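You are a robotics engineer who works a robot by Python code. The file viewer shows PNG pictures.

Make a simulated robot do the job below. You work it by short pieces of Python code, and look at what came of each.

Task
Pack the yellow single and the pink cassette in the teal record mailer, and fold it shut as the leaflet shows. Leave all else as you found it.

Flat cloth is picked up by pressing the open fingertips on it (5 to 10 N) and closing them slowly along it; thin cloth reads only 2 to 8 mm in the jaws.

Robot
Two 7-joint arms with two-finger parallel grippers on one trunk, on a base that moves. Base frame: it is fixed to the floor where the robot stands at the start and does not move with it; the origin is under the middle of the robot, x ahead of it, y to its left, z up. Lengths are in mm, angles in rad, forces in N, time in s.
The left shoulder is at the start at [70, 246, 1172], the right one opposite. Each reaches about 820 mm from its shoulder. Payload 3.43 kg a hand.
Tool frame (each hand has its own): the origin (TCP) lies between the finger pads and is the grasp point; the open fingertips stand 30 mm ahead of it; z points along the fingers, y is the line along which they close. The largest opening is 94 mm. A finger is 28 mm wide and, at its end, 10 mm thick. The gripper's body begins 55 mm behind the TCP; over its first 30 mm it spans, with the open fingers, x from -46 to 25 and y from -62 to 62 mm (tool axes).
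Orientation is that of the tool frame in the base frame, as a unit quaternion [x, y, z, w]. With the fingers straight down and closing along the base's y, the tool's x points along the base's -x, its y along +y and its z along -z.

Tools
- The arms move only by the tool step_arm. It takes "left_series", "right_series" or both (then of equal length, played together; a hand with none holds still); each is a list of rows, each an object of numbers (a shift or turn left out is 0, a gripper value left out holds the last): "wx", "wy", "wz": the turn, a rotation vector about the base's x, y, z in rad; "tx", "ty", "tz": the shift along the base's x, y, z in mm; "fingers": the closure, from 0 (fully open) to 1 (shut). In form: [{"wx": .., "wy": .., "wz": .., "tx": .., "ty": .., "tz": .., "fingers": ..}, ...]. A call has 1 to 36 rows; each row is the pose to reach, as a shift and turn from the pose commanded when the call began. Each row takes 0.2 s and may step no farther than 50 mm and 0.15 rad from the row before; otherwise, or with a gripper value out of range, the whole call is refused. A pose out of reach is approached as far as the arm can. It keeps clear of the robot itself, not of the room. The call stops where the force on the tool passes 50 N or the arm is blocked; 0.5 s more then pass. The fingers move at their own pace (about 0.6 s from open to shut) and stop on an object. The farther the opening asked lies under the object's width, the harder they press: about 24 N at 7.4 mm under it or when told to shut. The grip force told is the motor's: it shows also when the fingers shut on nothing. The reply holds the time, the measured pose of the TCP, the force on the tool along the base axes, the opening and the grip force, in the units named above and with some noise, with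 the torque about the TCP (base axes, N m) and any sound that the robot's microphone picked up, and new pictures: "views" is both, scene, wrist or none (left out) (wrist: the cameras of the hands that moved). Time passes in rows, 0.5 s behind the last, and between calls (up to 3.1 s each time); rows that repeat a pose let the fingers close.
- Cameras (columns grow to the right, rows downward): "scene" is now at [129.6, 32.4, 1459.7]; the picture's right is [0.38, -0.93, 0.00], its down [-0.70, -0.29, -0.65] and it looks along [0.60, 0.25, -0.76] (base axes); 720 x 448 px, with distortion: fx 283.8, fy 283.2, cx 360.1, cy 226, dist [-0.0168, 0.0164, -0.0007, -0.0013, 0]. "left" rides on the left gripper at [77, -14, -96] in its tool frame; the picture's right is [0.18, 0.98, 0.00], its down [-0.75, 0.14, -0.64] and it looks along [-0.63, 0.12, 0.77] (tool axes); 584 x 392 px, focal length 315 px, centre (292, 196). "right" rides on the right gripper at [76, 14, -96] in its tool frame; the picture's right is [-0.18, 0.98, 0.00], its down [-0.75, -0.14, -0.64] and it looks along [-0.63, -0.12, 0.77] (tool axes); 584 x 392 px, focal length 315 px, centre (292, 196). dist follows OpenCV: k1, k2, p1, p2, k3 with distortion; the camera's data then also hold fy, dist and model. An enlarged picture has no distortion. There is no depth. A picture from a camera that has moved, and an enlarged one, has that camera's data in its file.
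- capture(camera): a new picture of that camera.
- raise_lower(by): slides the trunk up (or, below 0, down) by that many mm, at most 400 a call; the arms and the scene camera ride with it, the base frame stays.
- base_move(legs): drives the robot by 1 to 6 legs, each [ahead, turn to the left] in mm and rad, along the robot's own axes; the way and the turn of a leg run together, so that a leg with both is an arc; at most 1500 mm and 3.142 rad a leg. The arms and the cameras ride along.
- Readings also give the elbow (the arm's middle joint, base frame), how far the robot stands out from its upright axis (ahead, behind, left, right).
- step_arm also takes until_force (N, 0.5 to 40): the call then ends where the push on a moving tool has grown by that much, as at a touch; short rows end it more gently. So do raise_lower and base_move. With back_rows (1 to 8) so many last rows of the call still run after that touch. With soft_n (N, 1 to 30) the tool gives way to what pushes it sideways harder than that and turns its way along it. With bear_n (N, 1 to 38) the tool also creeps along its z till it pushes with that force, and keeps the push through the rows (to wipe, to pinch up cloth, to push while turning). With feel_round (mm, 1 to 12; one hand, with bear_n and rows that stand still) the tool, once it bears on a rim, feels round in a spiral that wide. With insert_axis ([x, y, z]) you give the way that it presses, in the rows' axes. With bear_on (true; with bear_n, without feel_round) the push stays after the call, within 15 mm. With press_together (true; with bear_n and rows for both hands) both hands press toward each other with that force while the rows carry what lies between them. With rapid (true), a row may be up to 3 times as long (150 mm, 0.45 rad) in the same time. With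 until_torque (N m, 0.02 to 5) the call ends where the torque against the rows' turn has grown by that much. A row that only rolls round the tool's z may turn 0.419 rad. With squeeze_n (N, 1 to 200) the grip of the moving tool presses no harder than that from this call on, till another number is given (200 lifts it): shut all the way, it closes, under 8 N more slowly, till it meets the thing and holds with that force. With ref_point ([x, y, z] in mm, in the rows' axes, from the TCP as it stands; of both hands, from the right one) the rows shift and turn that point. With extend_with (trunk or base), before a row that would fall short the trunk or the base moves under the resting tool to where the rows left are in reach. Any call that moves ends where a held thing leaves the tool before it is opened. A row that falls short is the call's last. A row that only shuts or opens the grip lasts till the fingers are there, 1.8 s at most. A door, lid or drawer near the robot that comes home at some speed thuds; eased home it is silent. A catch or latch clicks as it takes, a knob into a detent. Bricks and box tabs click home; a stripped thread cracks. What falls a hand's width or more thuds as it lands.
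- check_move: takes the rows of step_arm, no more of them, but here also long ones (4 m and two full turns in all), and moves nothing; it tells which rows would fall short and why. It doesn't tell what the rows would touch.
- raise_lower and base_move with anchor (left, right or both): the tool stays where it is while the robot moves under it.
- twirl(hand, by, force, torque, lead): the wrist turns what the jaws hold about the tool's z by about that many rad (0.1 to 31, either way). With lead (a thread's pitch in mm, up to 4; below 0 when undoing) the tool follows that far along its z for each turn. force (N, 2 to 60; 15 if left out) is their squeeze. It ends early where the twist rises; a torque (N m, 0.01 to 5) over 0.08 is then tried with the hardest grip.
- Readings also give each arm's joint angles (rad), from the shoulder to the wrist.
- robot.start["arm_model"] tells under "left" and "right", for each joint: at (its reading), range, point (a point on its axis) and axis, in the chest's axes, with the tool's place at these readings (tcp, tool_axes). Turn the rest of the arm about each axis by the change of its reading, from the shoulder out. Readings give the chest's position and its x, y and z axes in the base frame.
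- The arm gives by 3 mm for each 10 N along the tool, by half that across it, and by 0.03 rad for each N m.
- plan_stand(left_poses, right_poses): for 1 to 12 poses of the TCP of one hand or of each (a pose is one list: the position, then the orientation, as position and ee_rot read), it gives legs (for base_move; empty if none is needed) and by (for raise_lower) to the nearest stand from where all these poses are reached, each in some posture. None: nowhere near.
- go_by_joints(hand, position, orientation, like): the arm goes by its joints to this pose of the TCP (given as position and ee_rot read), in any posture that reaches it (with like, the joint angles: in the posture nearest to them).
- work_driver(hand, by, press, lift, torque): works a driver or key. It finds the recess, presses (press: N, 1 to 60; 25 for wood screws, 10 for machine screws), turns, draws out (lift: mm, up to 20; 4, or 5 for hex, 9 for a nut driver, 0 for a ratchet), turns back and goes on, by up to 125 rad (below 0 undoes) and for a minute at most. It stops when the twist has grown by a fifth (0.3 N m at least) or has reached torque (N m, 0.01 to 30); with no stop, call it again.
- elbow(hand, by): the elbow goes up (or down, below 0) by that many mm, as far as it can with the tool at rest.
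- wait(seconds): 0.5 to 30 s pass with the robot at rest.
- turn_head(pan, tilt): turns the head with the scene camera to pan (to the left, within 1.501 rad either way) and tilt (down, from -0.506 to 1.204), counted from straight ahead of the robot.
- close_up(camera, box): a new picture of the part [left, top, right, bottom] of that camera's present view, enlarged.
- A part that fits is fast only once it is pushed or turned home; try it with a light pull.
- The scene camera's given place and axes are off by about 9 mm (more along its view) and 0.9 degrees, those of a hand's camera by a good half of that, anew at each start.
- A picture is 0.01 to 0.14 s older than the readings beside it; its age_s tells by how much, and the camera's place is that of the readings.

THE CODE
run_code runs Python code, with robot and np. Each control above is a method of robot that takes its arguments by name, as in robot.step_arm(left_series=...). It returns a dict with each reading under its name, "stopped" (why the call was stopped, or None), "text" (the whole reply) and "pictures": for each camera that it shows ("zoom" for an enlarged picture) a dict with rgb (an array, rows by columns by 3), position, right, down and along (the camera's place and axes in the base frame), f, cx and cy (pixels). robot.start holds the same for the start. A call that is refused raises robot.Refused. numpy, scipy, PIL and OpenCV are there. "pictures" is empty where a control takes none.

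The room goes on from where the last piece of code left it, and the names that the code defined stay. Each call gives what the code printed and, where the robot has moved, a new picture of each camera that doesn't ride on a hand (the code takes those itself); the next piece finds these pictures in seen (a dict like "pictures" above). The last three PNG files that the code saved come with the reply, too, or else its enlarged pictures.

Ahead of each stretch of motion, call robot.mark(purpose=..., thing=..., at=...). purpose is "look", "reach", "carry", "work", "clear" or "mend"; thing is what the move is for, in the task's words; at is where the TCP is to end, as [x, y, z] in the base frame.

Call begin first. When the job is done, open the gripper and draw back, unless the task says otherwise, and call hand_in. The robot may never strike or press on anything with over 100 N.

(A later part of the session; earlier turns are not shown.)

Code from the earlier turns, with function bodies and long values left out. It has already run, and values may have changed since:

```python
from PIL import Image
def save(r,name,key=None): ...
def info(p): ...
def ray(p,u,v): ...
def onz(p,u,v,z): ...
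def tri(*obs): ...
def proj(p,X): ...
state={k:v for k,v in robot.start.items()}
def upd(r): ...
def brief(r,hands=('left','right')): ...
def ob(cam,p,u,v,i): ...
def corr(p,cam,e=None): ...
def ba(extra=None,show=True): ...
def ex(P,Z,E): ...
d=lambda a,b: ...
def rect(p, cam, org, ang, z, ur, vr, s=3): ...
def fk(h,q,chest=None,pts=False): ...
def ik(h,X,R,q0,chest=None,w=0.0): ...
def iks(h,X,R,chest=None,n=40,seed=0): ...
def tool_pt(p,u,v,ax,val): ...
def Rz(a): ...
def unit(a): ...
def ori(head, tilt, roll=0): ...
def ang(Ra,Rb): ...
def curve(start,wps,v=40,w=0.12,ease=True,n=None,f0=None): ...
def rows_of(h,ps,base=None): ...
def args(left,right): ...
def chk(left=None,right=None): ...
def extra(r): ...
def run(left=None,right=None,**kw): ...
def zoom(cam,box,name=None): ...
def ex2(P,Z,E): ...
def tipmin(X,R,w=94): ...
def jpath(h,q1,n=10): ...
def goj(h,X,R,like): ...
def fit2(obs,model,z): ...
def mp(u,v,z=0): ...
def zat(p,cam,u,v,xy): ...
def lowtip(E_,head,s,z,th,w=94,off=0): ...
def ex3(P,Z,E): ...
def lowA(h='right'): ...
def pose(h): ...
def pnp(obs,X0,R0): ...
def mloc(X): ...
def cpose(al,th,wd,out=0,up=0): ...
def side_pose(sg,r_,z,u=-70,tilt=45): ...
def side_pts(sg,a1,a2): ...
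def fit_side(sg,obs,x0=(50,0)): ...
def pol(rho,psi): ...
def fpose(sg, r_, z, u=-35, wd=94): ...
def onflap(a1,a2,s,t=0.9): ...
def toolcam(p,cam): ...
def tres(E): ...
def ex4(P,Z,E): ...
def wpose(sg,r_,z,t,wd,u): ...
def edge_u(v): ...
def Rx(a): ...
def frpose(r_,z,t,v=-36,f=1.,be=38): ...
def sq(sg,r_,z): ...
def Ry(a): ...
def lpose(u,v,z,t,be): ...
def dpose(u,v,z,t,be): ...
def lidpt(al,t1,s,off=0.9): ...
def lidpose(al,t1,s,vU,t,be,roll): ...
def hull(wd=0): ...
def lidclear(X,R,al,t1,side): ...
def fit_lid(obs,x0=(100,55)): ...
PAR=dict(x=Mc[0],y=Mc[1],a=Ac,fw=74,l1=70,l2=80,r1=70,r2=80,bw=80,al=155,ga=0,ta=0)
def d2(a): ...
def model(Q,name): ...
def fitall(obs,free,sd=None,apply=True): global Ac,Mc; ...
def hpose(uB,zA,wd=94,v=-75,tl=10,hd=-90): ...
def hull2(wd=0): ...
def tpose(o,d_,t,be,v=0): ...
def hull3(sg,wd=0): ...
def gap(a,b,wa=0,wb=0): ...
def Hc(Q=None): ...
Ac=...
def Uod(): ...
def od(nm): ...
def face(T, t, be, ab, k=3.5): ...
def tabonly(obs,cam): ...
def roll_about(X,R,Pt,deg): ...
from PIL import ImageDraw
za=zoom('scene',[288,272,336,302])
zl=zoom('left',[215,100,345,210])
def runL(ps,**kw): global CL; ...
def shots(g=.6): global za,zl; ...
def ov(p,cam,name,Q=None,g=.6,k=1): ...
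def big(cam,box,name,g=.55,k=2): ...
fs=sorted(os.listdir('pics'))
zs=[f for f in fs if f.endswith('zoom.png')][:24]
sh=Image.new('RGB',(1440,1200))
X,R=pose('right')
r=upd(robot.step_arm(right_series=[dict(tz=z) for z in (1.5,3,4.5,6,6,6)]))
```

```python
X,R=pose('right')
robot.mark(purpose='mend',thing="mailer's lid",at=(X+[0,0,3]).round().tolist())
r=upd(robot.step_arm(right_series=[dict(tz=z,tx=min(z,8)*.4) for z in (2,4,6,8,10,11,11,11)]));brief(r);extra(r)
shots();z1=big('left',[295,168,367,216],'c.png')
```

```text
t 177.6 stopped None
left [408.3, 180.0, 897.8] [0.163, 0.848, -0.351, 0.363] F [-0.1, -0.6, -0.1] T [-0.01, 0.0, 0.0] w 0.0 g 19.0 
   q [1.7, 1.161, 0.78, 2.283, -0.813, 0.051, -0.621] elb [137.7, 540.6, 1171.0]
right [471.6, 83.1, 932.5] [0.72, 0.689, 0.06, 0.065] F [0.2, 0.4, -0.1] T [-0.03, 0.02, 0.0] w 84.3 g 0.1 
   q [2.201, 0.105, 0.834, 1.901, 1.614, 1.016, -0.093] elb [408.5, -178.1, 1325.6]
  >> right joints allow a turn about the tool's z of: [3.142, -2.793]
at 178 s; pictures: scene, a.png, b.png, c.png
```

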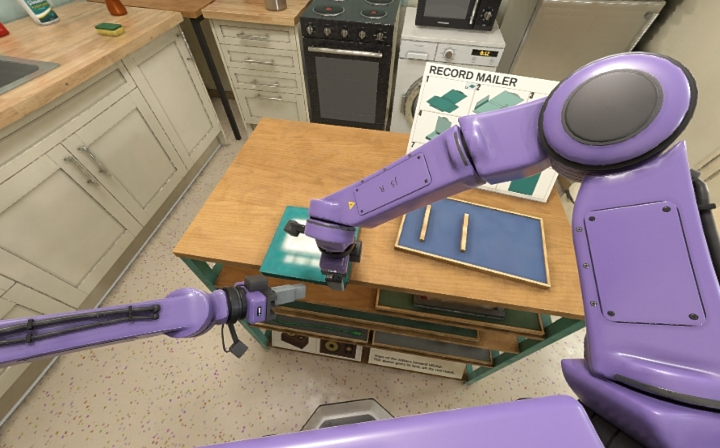

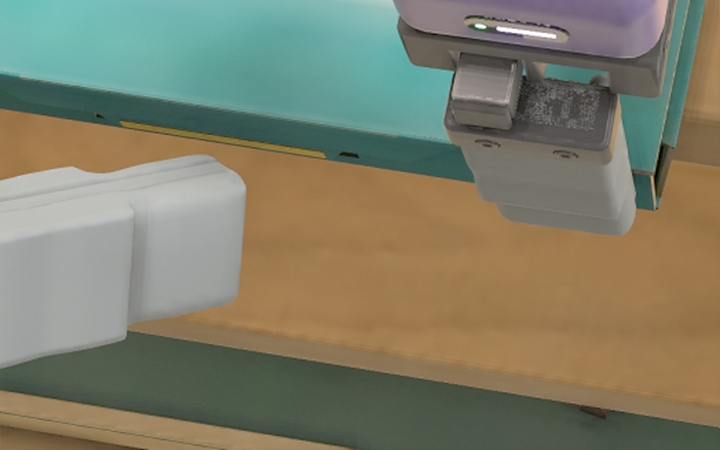

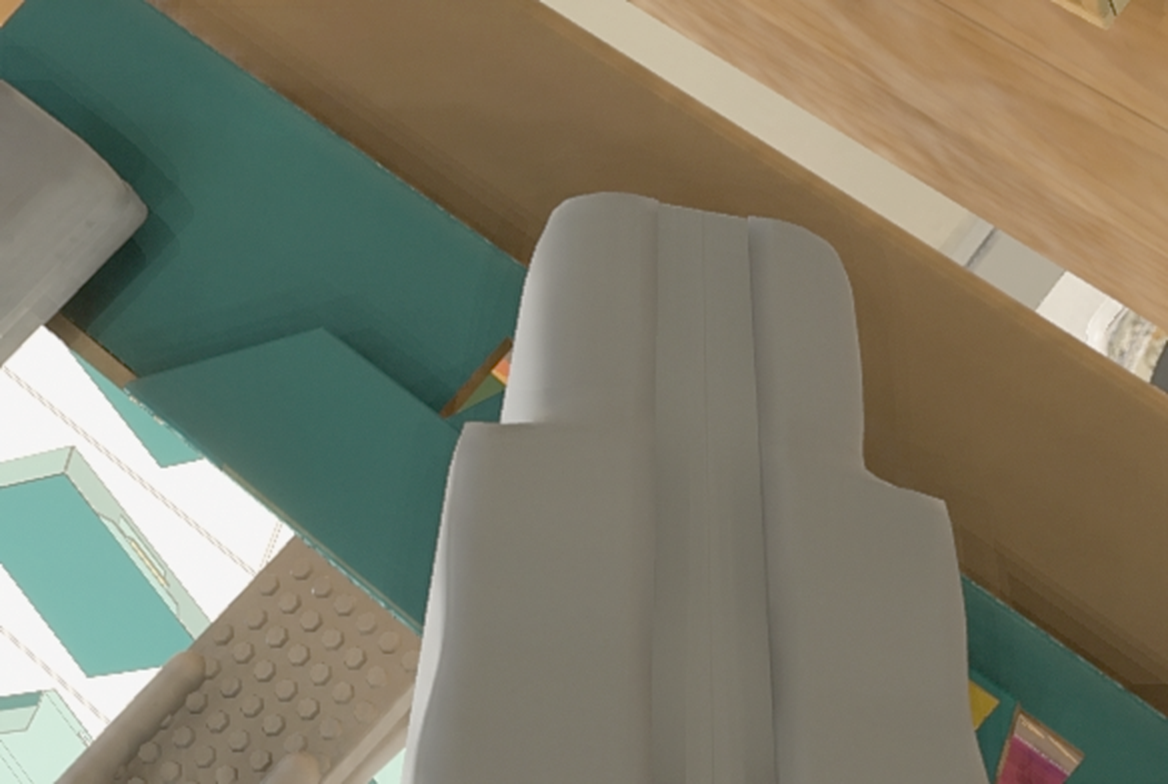

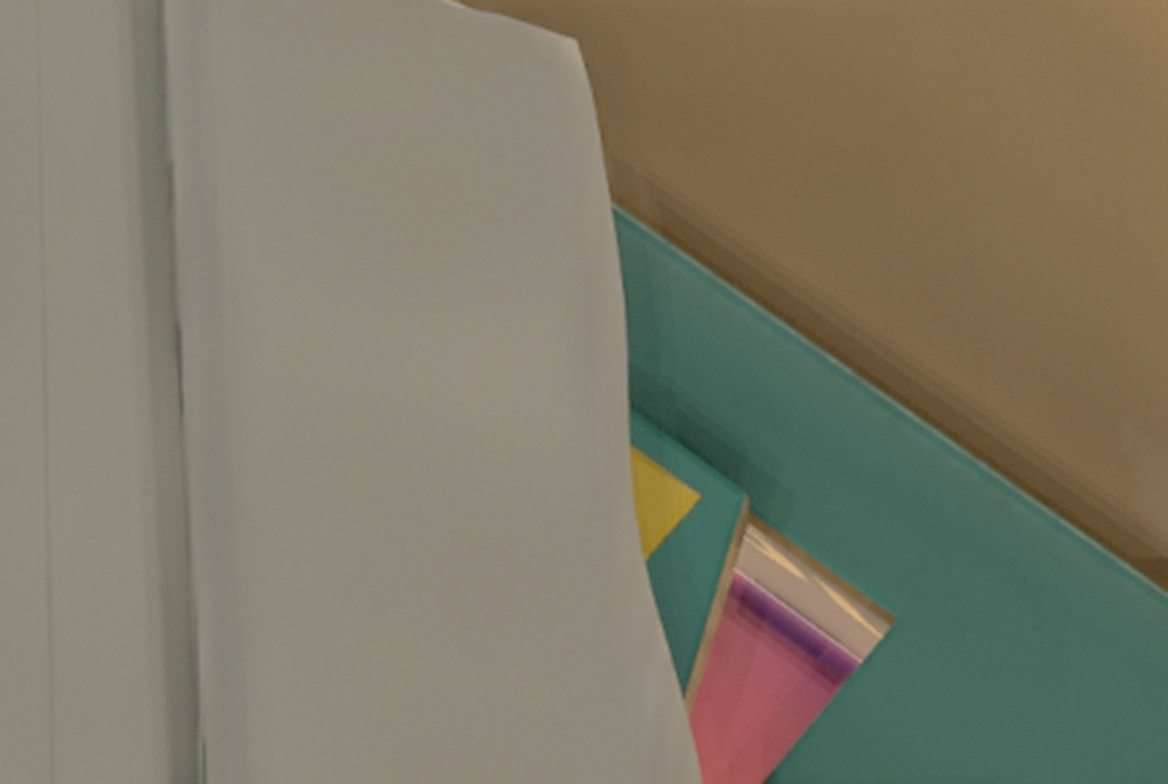

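```python
zb=zoom('scene',[245,195,405,315]);Image.fromarray(zb['rgb']).resize((1440,900),Image.LANCZOS).save('c.png')
obs=[('l',zl,510-16,352,('D',219.3,24,.9))][:0]+[('l',z1,373,247,('D',219.3,24,.9)),('l',z1,447,310,('F',5,30,.9)),('l',zl,161,163.5,('D',210.3,-43,.9)),('l',zl,254.5,169,('F',5,-30,.9)),('l',zl,64,191,('D',196.3,-52,.9)),
('s',za,359,157,('F',5,-30,.9)),('s',za,96,118,('F',5,30,.9)),('s',za,654,175,('D',196.3,-96.5,.9))]
PAR.update(ga=95,ta=0,fw=85)
fitall(obs,['x','y','a','fw','ga'],dict(x=3,y=3,a=2,fw=3,ga=3),apply=False)
fitall(obs[5:],['x','y','a'],dict(x=3,y=3,a=2),apply=False)
fitall(obs[:5],['x','y','a'],dict(x=3,y=3,a=1),apply=False)
```

```text
{'x': 539.8, 'y': 156.5, 'a': -3.5, 'fw': 85.9, 'ga': 96.0} res mm [-0.7  0.3  0.1 -0.  -1.3  0.2 -0.8 -0.6 -0.4  2.4  0.   0.6 -0.   0.  -0.8 -0.8]
{'x': 539.7, 'y': 156.4, 'a': -3.4} res mm [ 0.2  0.8  0.1  0.3 -0.6 -0.7]
{'x': 538.0, 'y': 159.7, 'a': -2.3} res mm [-0.5  0.3  0.4  0.  -1.3  0.2 -0.7 -0.6 -0.3  2.5]
at 178 s; pictures: c.png
```

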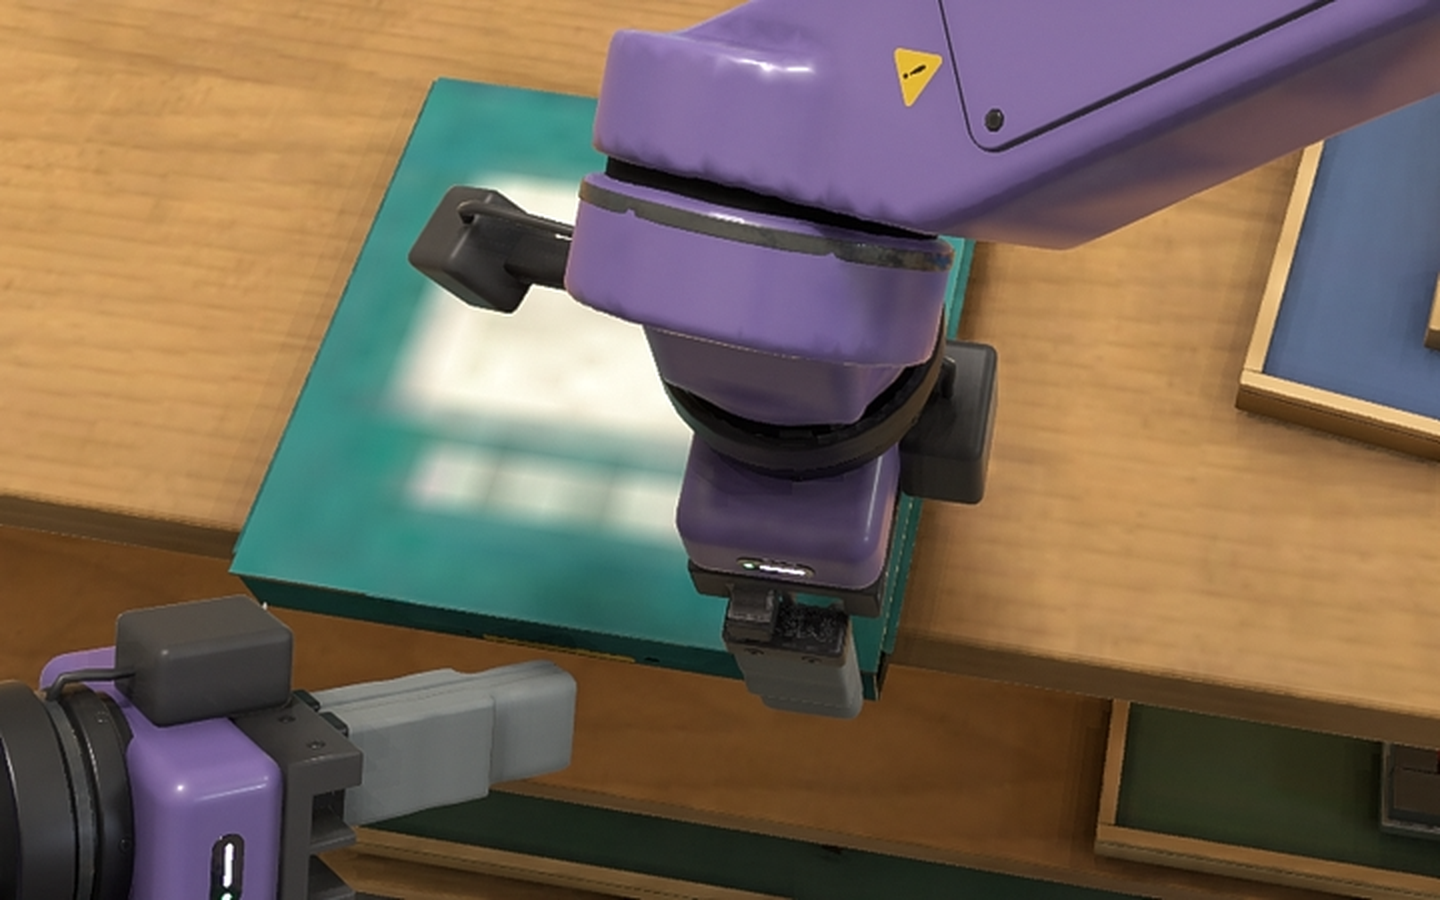

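```python
obs+=[('s',zb,115,285,('D',196.3,96.5,.9)),('s',zb,220,39,('D',0,96.5,.9))]
fitall(obs,['x','y','a','fw','ga','bw'],dict(x=3,y=3,a=2,fw=3,ga=3,bw=2))
UC=Hc()[0];print(UC,Hc(),Uod(),od(('D',210.3,0,0)),od(('D',219.3,0,.9)),od(('F',5,0,.9)),od(('F',15.5,0,.9)))
def bpose(uA,zA,tl=-11.8,v=3,wd=94):
    Rm=Ry(-tl)@ori(-90,0,0);s=np.sign(Rm[0,1]);A=Rm@[0,s*wd/2,30];B=Rm@[0,-s*wd/2,30]
    return mp(uA-A[0],v,zA-A[2]),Rz(Ac)@Rm,1-wd/94
X,R=pose('right');print(mloc(X),[mloc(X+R@[0,y,30]).round(1) for y in(-42,42)])
e=bpose(101,10.5);print([mloc(e[0]+e[1]@[0,y,30]).round(1) for y in(-57,-47,47,57)])
w1=(X+Rz(Ac)@[-3,0,22],R,.1);w2=bpose(70,45,-4,-25);w3=bpose(105,36,-11.8,1);
Rr=curve(pose('right'),[w1,w2,w3,e],v=20,w=.09,f0=.1)
print(len(Rr));chk(right=Rr)
for x in Rr: print([mloc(x[0]+x[1]@[0,y,30]).round(0) for y in(-47,47)])
print(gap(pose('left'),Rr[2],0,94))
```

```text
{'x': 540.1, 'y': 156.3, 'a': -3.6, 'fw': 85.4, 'ga': 95.9, 'bw': 93.4} res mm [-0.6  0.4  0.1  0.  -1.3  0.2 -0.7 -0.5 -0.4  2.4  0.   0.4  0.1 -0.3 -0.9 -0.8  0.  -0.1  0.1  0.9]
-101.4651480280879 [-101.47   -0.     27.59] [ 1.43 20.21  3.39] [-1.42 13.74] [-1.43 22.78] [-3.67 23.39] [-2.82 12.92]
[-63.67 -77.17  51.37] [array([-99.7, -78. ,  14.4]), array([-17. , -76.4,  29.2])]
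[array([-0.8,  3. , 31.8]), array([ 9. ,  3. , 29.7]), array([101. ,   3. ,  10.5]), array([110.8,   3. ,   8.5])]
13
CHECK: every row is in reach
[array([-106.,  -78.,   21.]), array([-14., -76.,  38.])]
[array([-108.,  -78.,   35.]), array([-15., -76.,  51.])]
[array([-105.,  -76.,   39.]), array([-12., -74.,  52.])]
[array([-95., -69.,  42.]), array([ -1., -68.,  51.])]
[array([-79., -59.,  45.]), array([ 15., -58.,  50.])]
[array([-60., -47.,  47.]), array([ 34., -47.,  48.])]
[array([-40., -36.,  49.]), array([ 54., -35.,  47.])]
[array([-24., -25.,  52.]), array([ 70., -25.,  45.])]
[array([ -7., -14.,  54.]), array([ 87., -14.,  42.])]
[array([ 9., -3., 55.]), array([102.,  -3.,  39.])]
[array([13.,  2., 53.]), array([105.,   2.,  33.])]
[array([11.,  3., 38.]), array([103.,   3.,  19.])]
[array([ 9.,  3., 30.]), array([101.,   3.,  11.])]
48
at 178 s; pictures: scene
```

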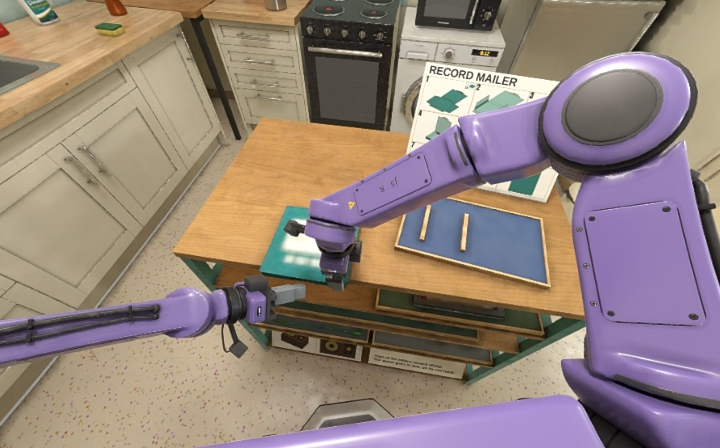

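```python
Ll=curve(pose('left'),[tpose(3,21,35,44,3)],n=len(Rr))
chk(left=Ll,right=Rr)
robot.mark(purpose='mend',thing="mailer (brace it from behind for the tongue)",at=Rr[-1][0].round().tolist())
r=run(left=Ll,right=Rr);CL=Ll[-1][:2];CR=Rr[-1][:2]
X,R=pose('right');print(Uod(),[mloc(X+R@[0,y,30]).round(1) for y in(-47,47)])
shots();save(robot.capture(camera='right'),'c.png')
```

```text
CHECK: every row is in reach
t 181.6 stopped None
left [407.1, 178.0, 902.9] [0.142, 0.88, -0.366, 0.268] F [-0.4, 0.9, -0.4] T [-0.05, 0.0, -0.02] w 0.0 g 18.5 
   q [1.934, 1.035, 0.627, 2.255, -0.63, -0.101, -0.445] elb [165.4, 530.2, 1207.9]
right [600.5, 153.5, 930.3] [0.723, 0.683, -0.07, -0.074] F [-0.6, 0.3, 0.6] T [0.0, 0.02, 0.0] w 93.5 g 0.1 
   q [1.728, -0.159, 0.888, 0.714, 1.913, 1.649, -1.127] elb [426.2, -94.6, 1203.1]
  >> left joints allow a turn about the tool's z of: [3.316, -5.236]
  >> right joints allow a turn about the tool's z of: [4.189, -1.745]
[ 5.18 21.23  0.11] [array([ 8.7,  1.3, 28.5]), array([100.8,   1.9,   9.4])]
at 182 s; pictures: scene, a.png, b.png, c.png
```

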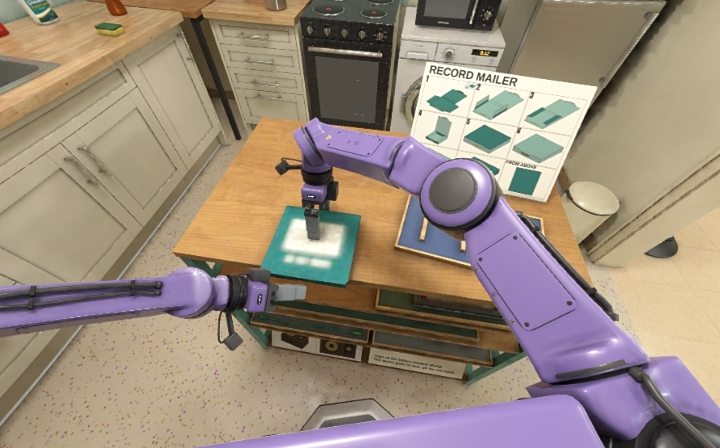

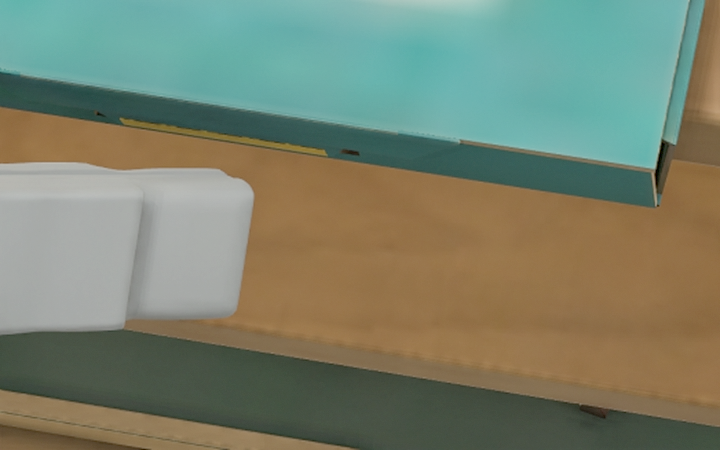

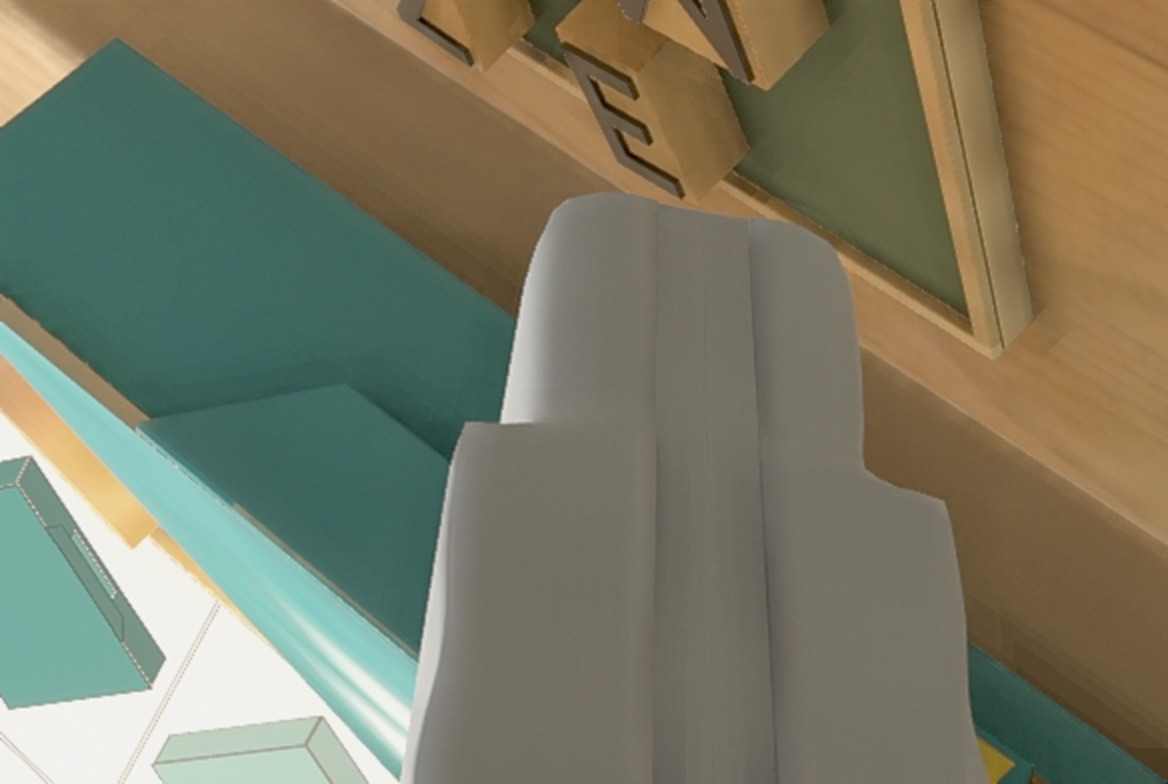

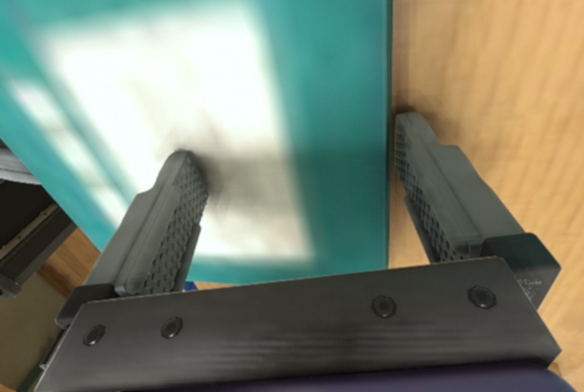

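```python
z1=big('left',[300,180,372,228],'c.png')
def onplane(p,cam,px,py,axis,val):
    q=corr(p,cam);dr=np.array(q['along'])+(px-q['cx'])/q['f']*np.array(q['right'])+(py-q['cy'])/q['f']*np.array(q['down'])
    o=mloc(np.array(q['position']));dl=Rz(Ac).T@dr;t=(val-o[axis])/dl[axis];P=o+t*dl;return np.array([UC-P[0],27.4-P[2],P[1]]).round(1)
print('tip',onplane(zl,'l',515,382.5,0,UC+1.4),'knee R',onplane(zl,'l',173,192,0,UC+.5),'hinge R',onplane(zl,'l',69,216,0,UC-.9))
q=corr(zl,'l');X,R=pose('left');print(R.T@(np.array(q['position'])-X), state['left_position'],fk('left',state['left_joint angles'])[0],Uod())
```

```text
tip [-1.4 22.5 22.9] knee R [ -0.5  13.9 -43.1] hinge R [  0.9  -0.4 -54. ]
[  81.42  -14.97 -100.43] [407.1, 178.0, 902.9] [406.5  179.16 903.01] [ 5.18 21.23  0.11]
at 182 s; pictures: c.png
```

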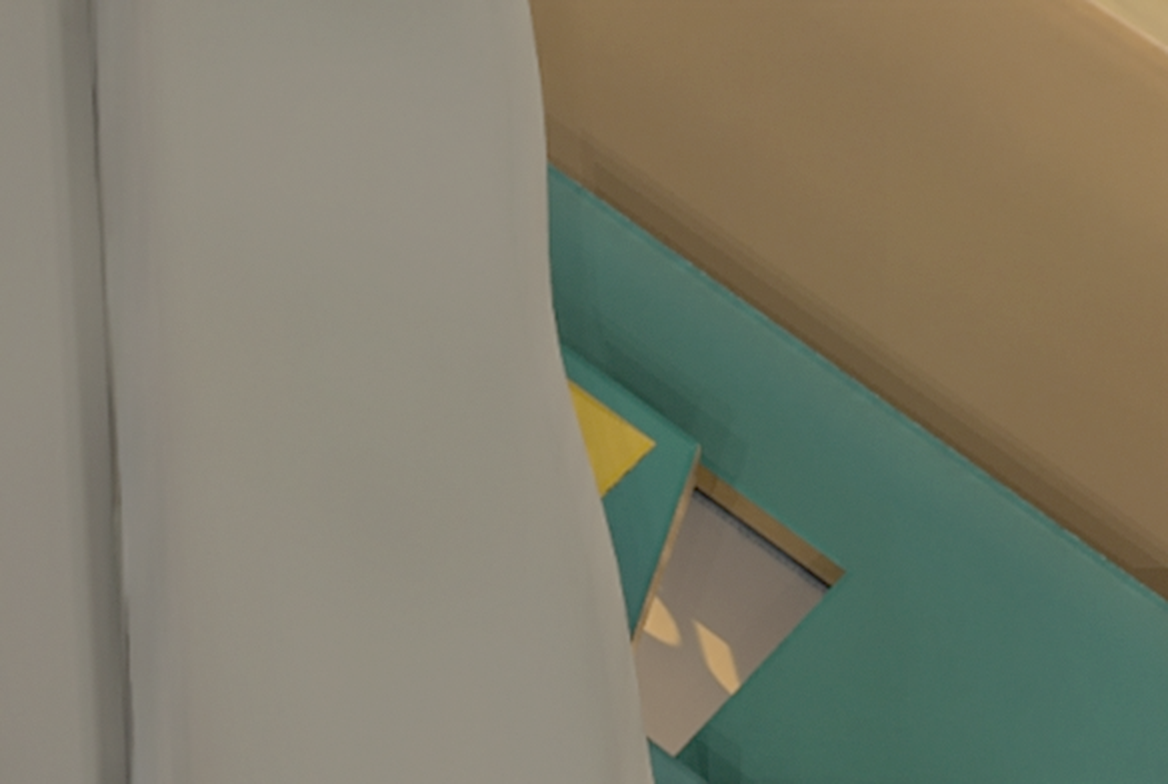

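```python
W=[(0,20.4),(-3,20.3),(-6,20.3),(-9,20.2),(-12,20.1),(-15,20),(-18,19.9)]
L=[tpose(o,d,35,44,3) for o,d in W]
chk(left=L)
robot.mark(purpose='work',thing="mailer's tongue",at=tpose(-10,20,35,44,3)[0].round().tolist())
r=runL(L,until_force=20)
shots();z1=big('left',[285,160,375,220],'c.png')
```

```text
CHECK: every row is in reach
t 183.4 stopped None
left [424.1, 177.6, 903.3] [0.144, 0.88, -0.368, 0.263] F [-10.7, 0.6, -0.1] T [0.02, 0.17, -0.18] w 0.0 g 19.2 
   q [1.895, 1.005, 0.691, 2.197, -0.593, -0.148, -0.428] elb [174.2, 525.3, 1207.6]
  >> left joints allow a turn about the tool's z of: [3.316, -5.061]
U [-11.4  20.7   0.4] right F [11.8, -0.9, 1.2]
at 183 s; pictures: scene, a.png, b.png, c.png
```

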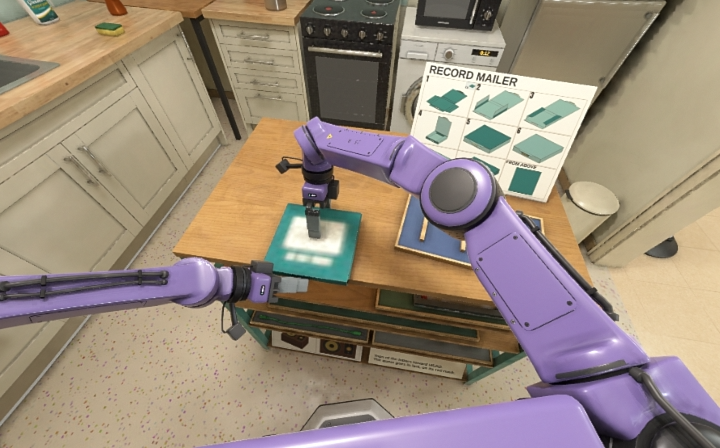

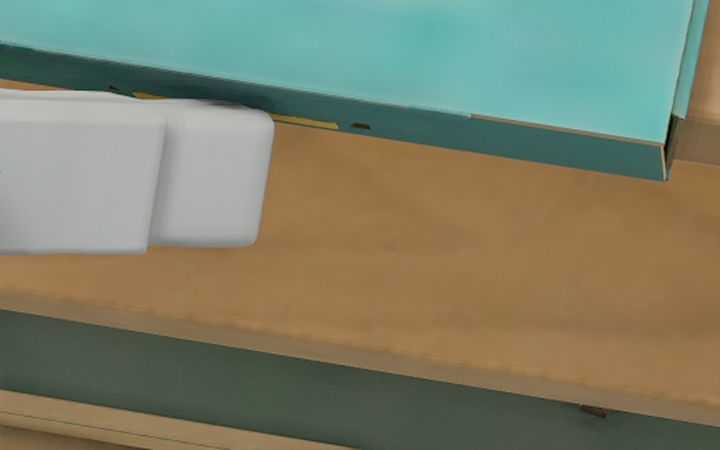

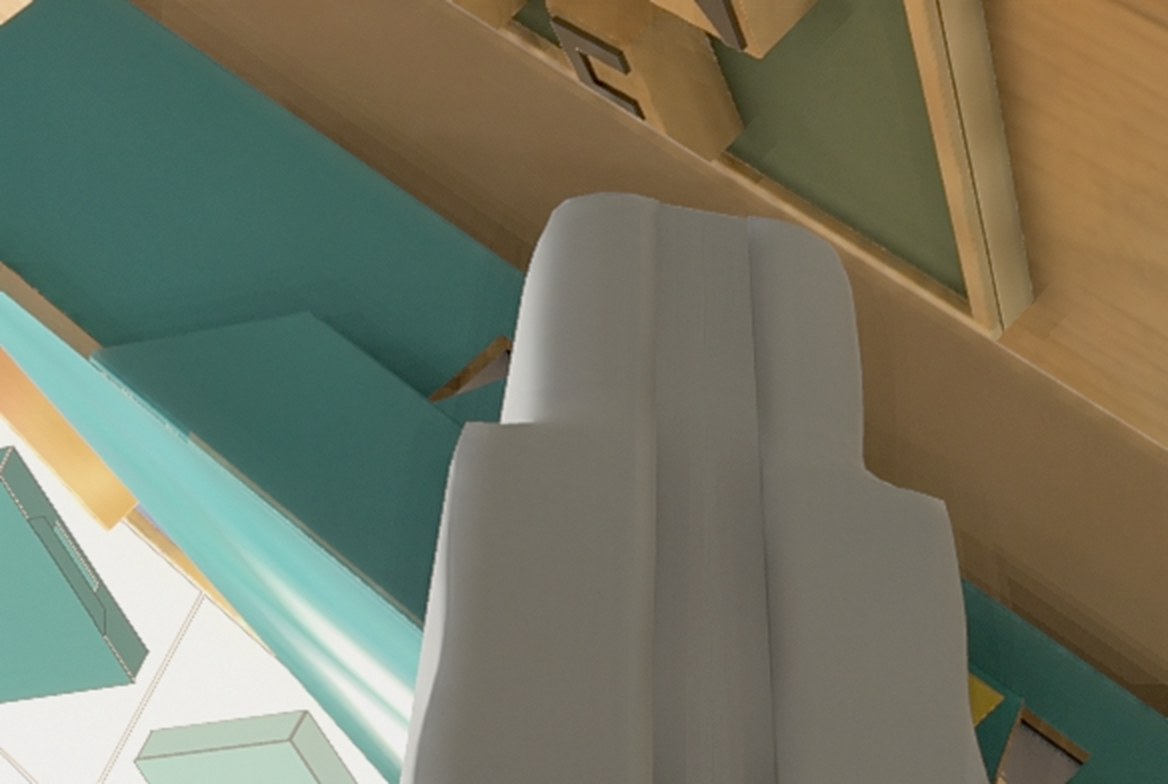

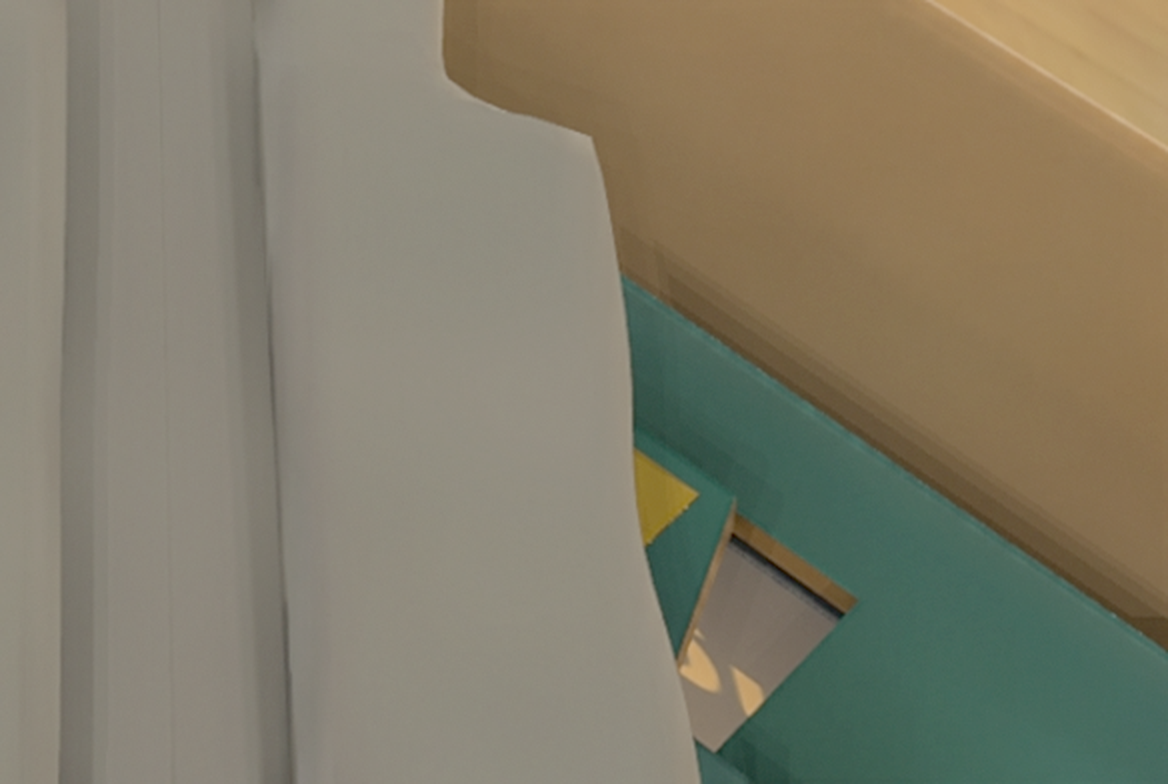

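```python
def runB(pl,pr,**kw):
    global CL,CR
    n=max(len(pl),len(pr));pl=pl+[pl[-1]]*(n-len(pl));pr=pr+[pr[-1]]*(n-len(pr))
    r=upd(robot.step_arm(left_series=rows_of('left',pl,base=CL[:2]),right_series=rows_of('right',pr,base=CR[:2]),**kw));brief(r);extra(r)
    CL=pl[-1][:2];CR=pr[-1][:2];X,R=pose('right')
    print('U',Uod().round(1),'B,A',[mloc(X+R@[0,y,30]).round(1) for y in(-47,47)]);return r
k=np.array([.2,.4,.6,.8,1,1])
L=[tpose(-18-4.5*x,19.9-.4*x,35,44,3) for x in k];Rr=[bpose(101-8.5*x,10.5) for x in k]
robot.mark(purpose='work',thing="mailer's tongue",at=tpose(-12,20,35,44,3)[0].round().tolist())
r=runB(L,Rr)
shots();z1=big('left',[285,160,375,220],'c.png')
```

```text
t 184.7 stopped None
left [424.5, 177.3, 903.2] [0.148, 0.88, -0.37, 0.257] F [-23.0, 1.8, 0.9] T [-0.02, 0.25, -0.44] w 0.0 g 18.5 
   q [1.892, 1.002, 0.698, 2.189, -0.581, -0.171, -0.422] elb [177.2, 524.6, 1207.6]
right [601.9, 151.3, 933.7] [0.726, 0.682, -0.058, -0.063] F [24.3, -1.1, 2.0] T [-0.09, -0.71, -0.02] w 94.2 g 1.8 
   q [1.759, -0.133, 0.894, 0.784, 1.904, 1.6, -1.07] elb [431.3, -101.9, 1210.2]
  >> left joints allow a turn about the tool's z of: [3.316, -5.061]
  >> right joints allow a turn about the tool's z of: [4.189, -1.92]
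U [-11.3  21.1  -0.2] B,A [array([10.4, -0.3, 30.2]), array([103. ,  -0.3,  14.2])]
at 185 s; pictures: scene, a.png, b.png, c.png
```

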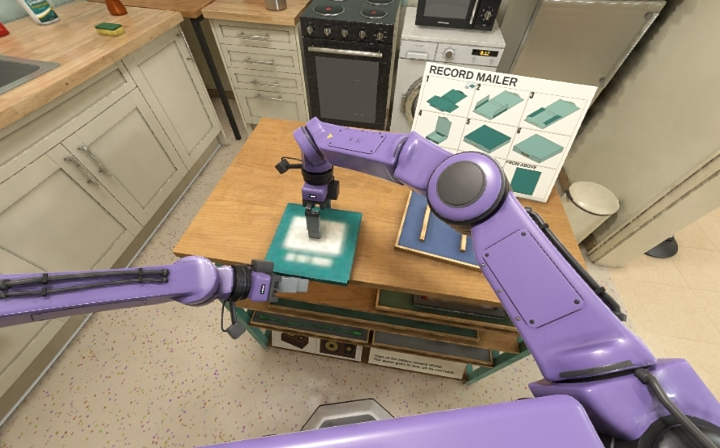

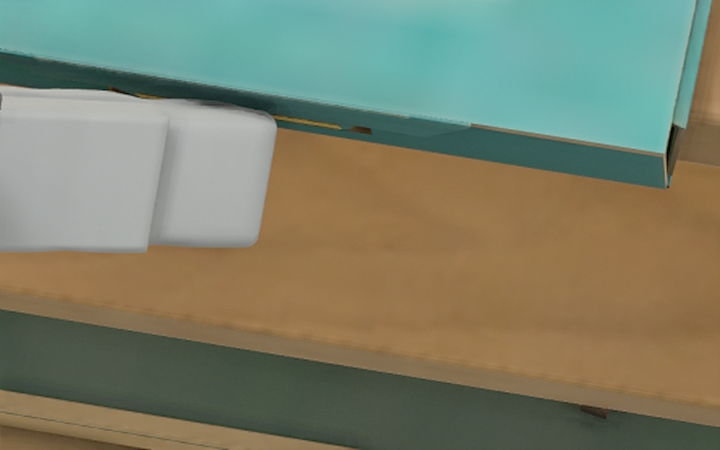

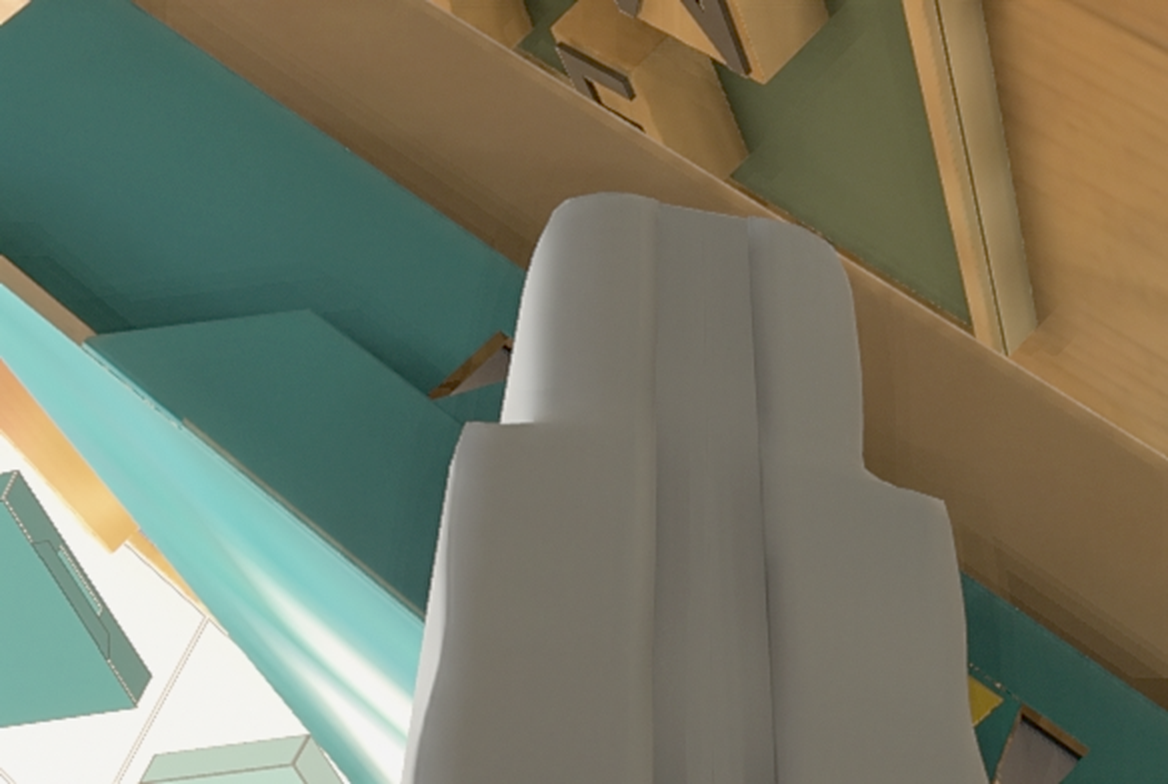

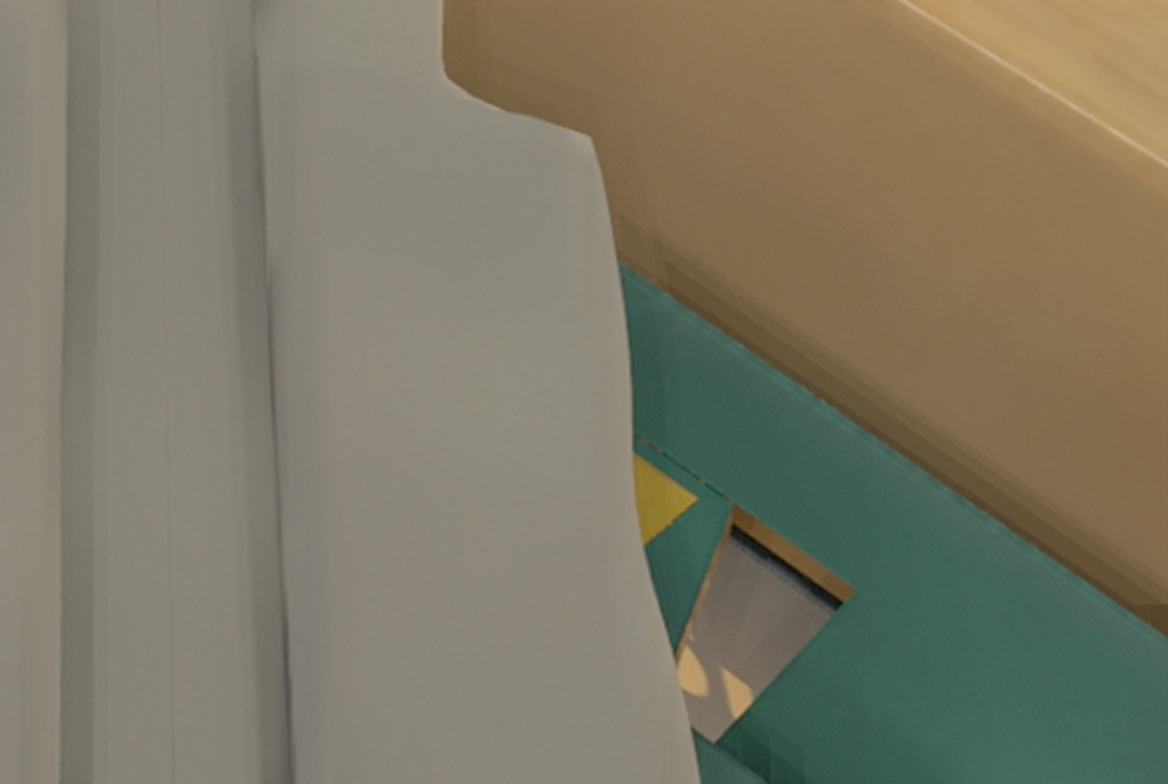

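```python
z1=big('left',[305,180,353,212],'a.png');z2=big('left',[215,122,275,162],'b.png');z3=big('scene',[306,272,354,292],'c.png')
print(mloc(corr(z1,'l')['position']))
```

```text
[-229.74   75.59   45.01]
at 185 s; pictures: a.png, b.png, c.png
```

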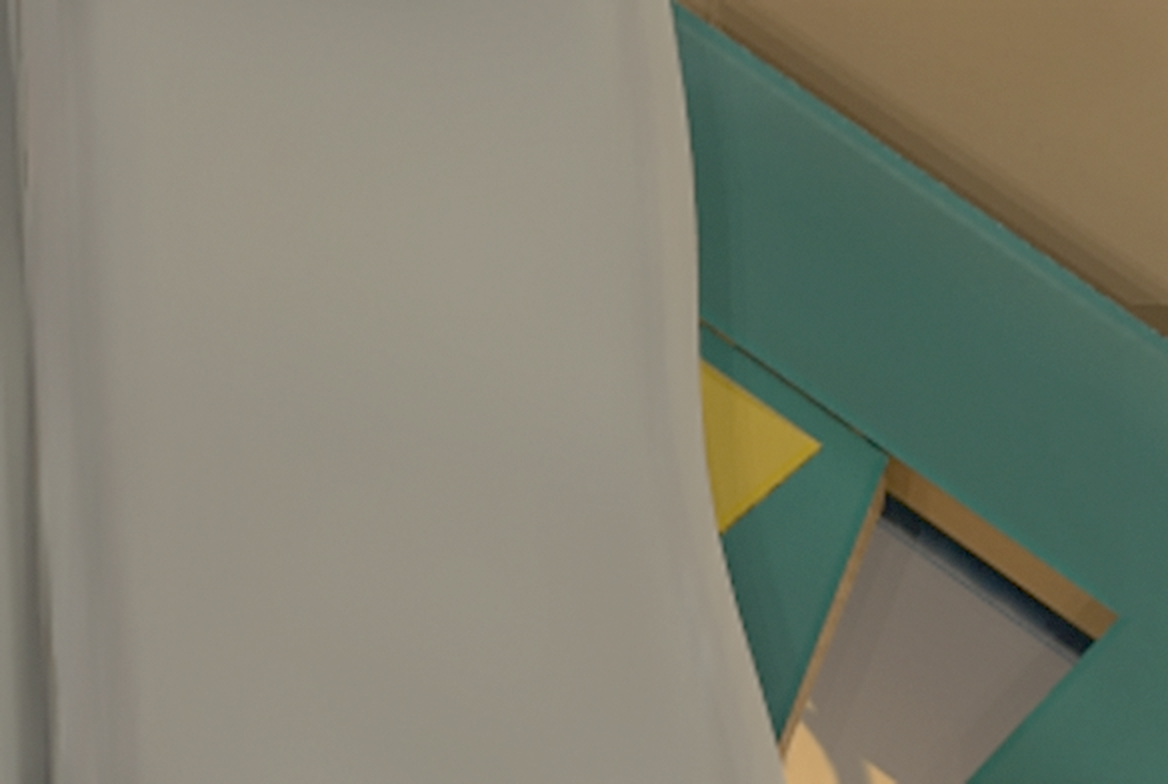

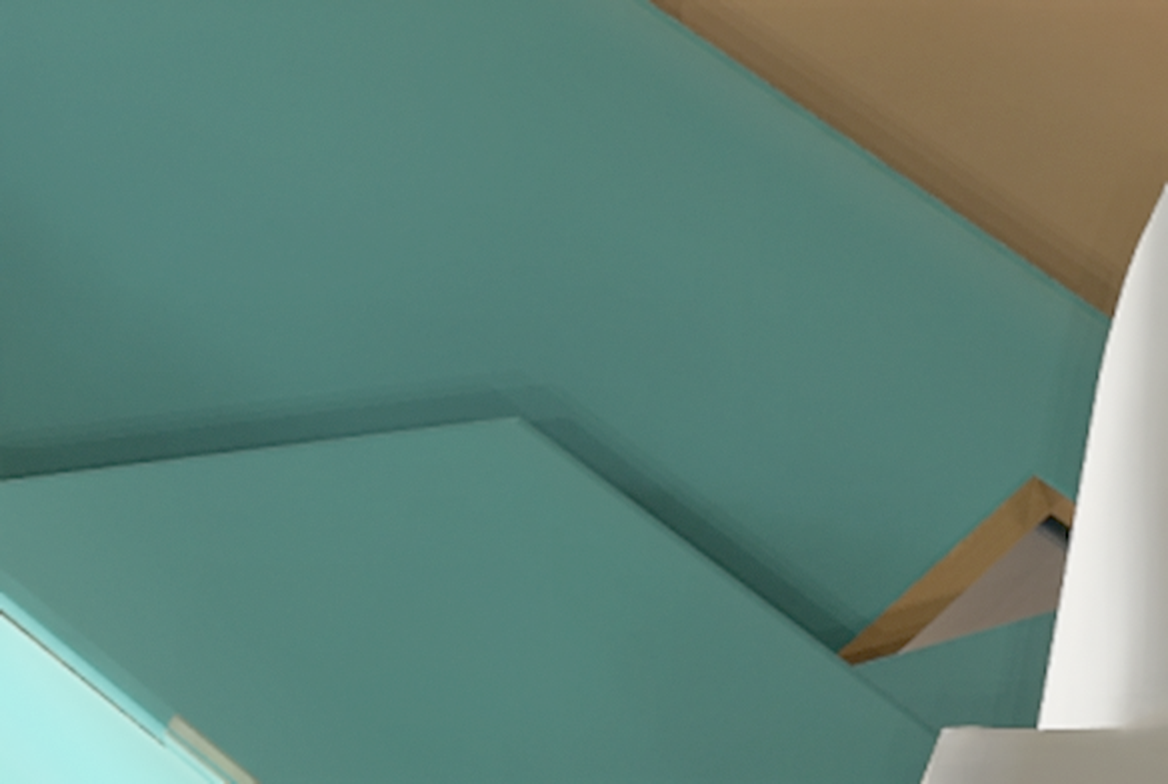

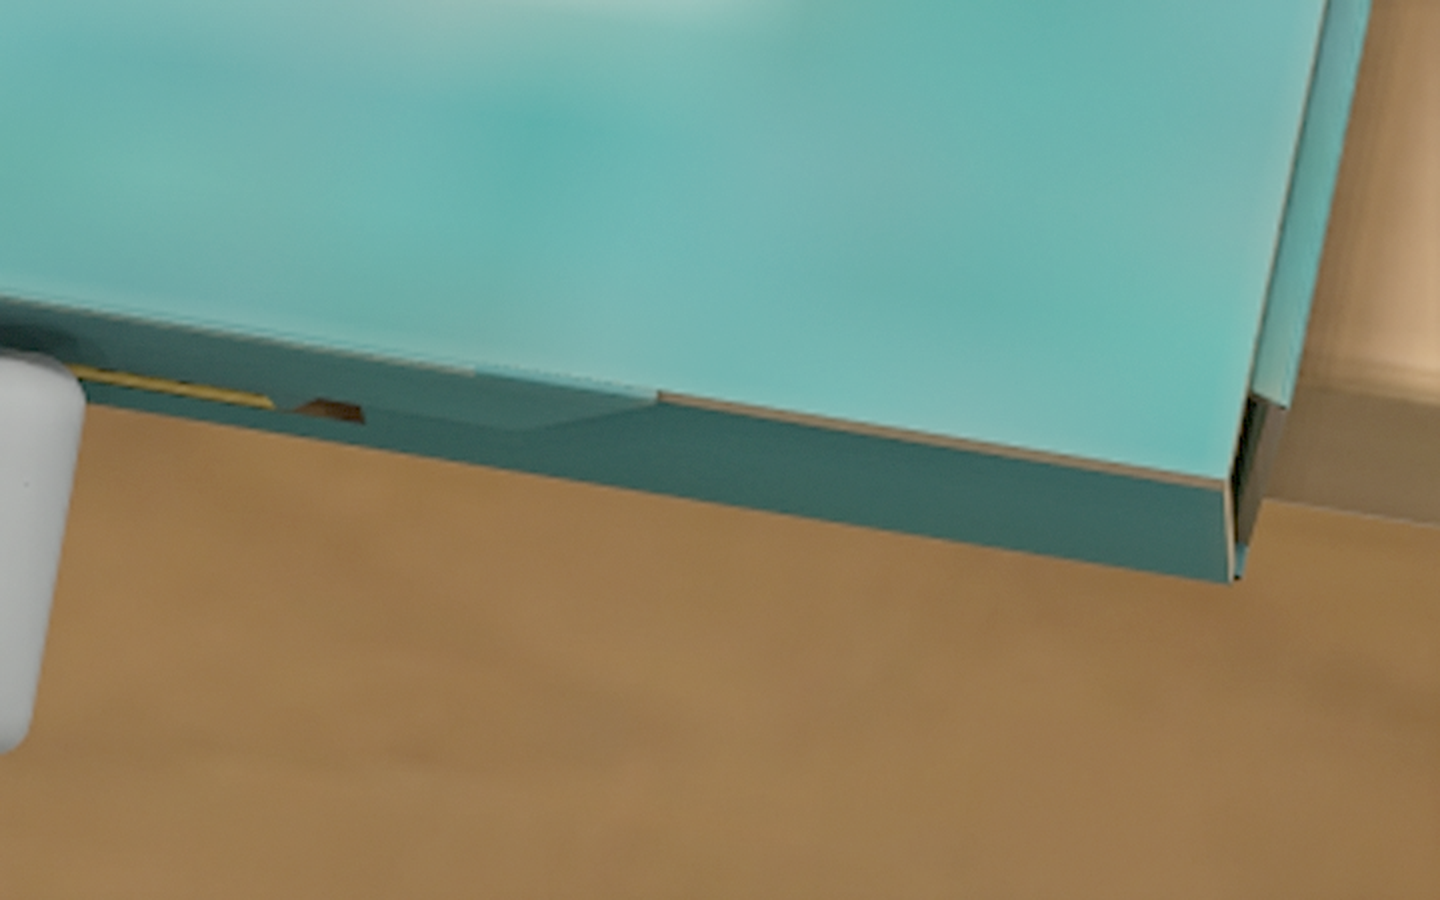

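```python
Fs=[];Ts=[];Us=[]
for i in range(3):
    r=upd(robot.wait(seconds=.5));Fs.append(r['left_wrist_force']);Ts.append(r['left_torque']);Us.append(Uod());extra(r)
F=np.mean(Fs,0);T=np.mean(Ts,0)*1000;print(Fs,Ts,Us)
X,R=pose('left');r0=np.cross(F,T)/(F@F);dv=F/np.linalg.norm(F)
for s in np.arange(-32,-18,2): print((R.T@(r0+s*dv)).round(1),(mloc(X+r0+s*dv)).round(1))
z1=big('left',[305,180,353,212],'a.png');z3=big('scene',[306,272,354,292],'c.png')
```

```text
[[-23.2, 1.2, 2.0], [-23.6, 1.8, 1.1], [-21.7, 1.2, 0.2]] [[-0.02, 0.23, -0.45], [-0.03, 0.22, -0.47], [-0.01, 0.3, -0.41]] [array([-11.83,  20.83,  -0.08]), array([-11.09,  21.1 ,   0.21]), array([-11.09,  21.1 ,   0.21])]
[-19.5   6.3  33.2] [-86.1  -4.8   9.7]
[-17.9   5.4  32.3] [-88.1  -4.8   9.8]
[-16.3   4.5  31.5] [-90.1  -4.8   9.9]
[-14.7   3.6  30.7] [-92.1  -4.8  10. ]
[-13.1   2.8  29.9] [-94.1  -4.8  10.1]
[-11.5   1.9  29. ] [-96.1  -4.8  10.1]
[-9.9  1.  28.2] [-98.1  -4.8  10.2]
at 186 s; pictures: scene, a.png, c.png
```

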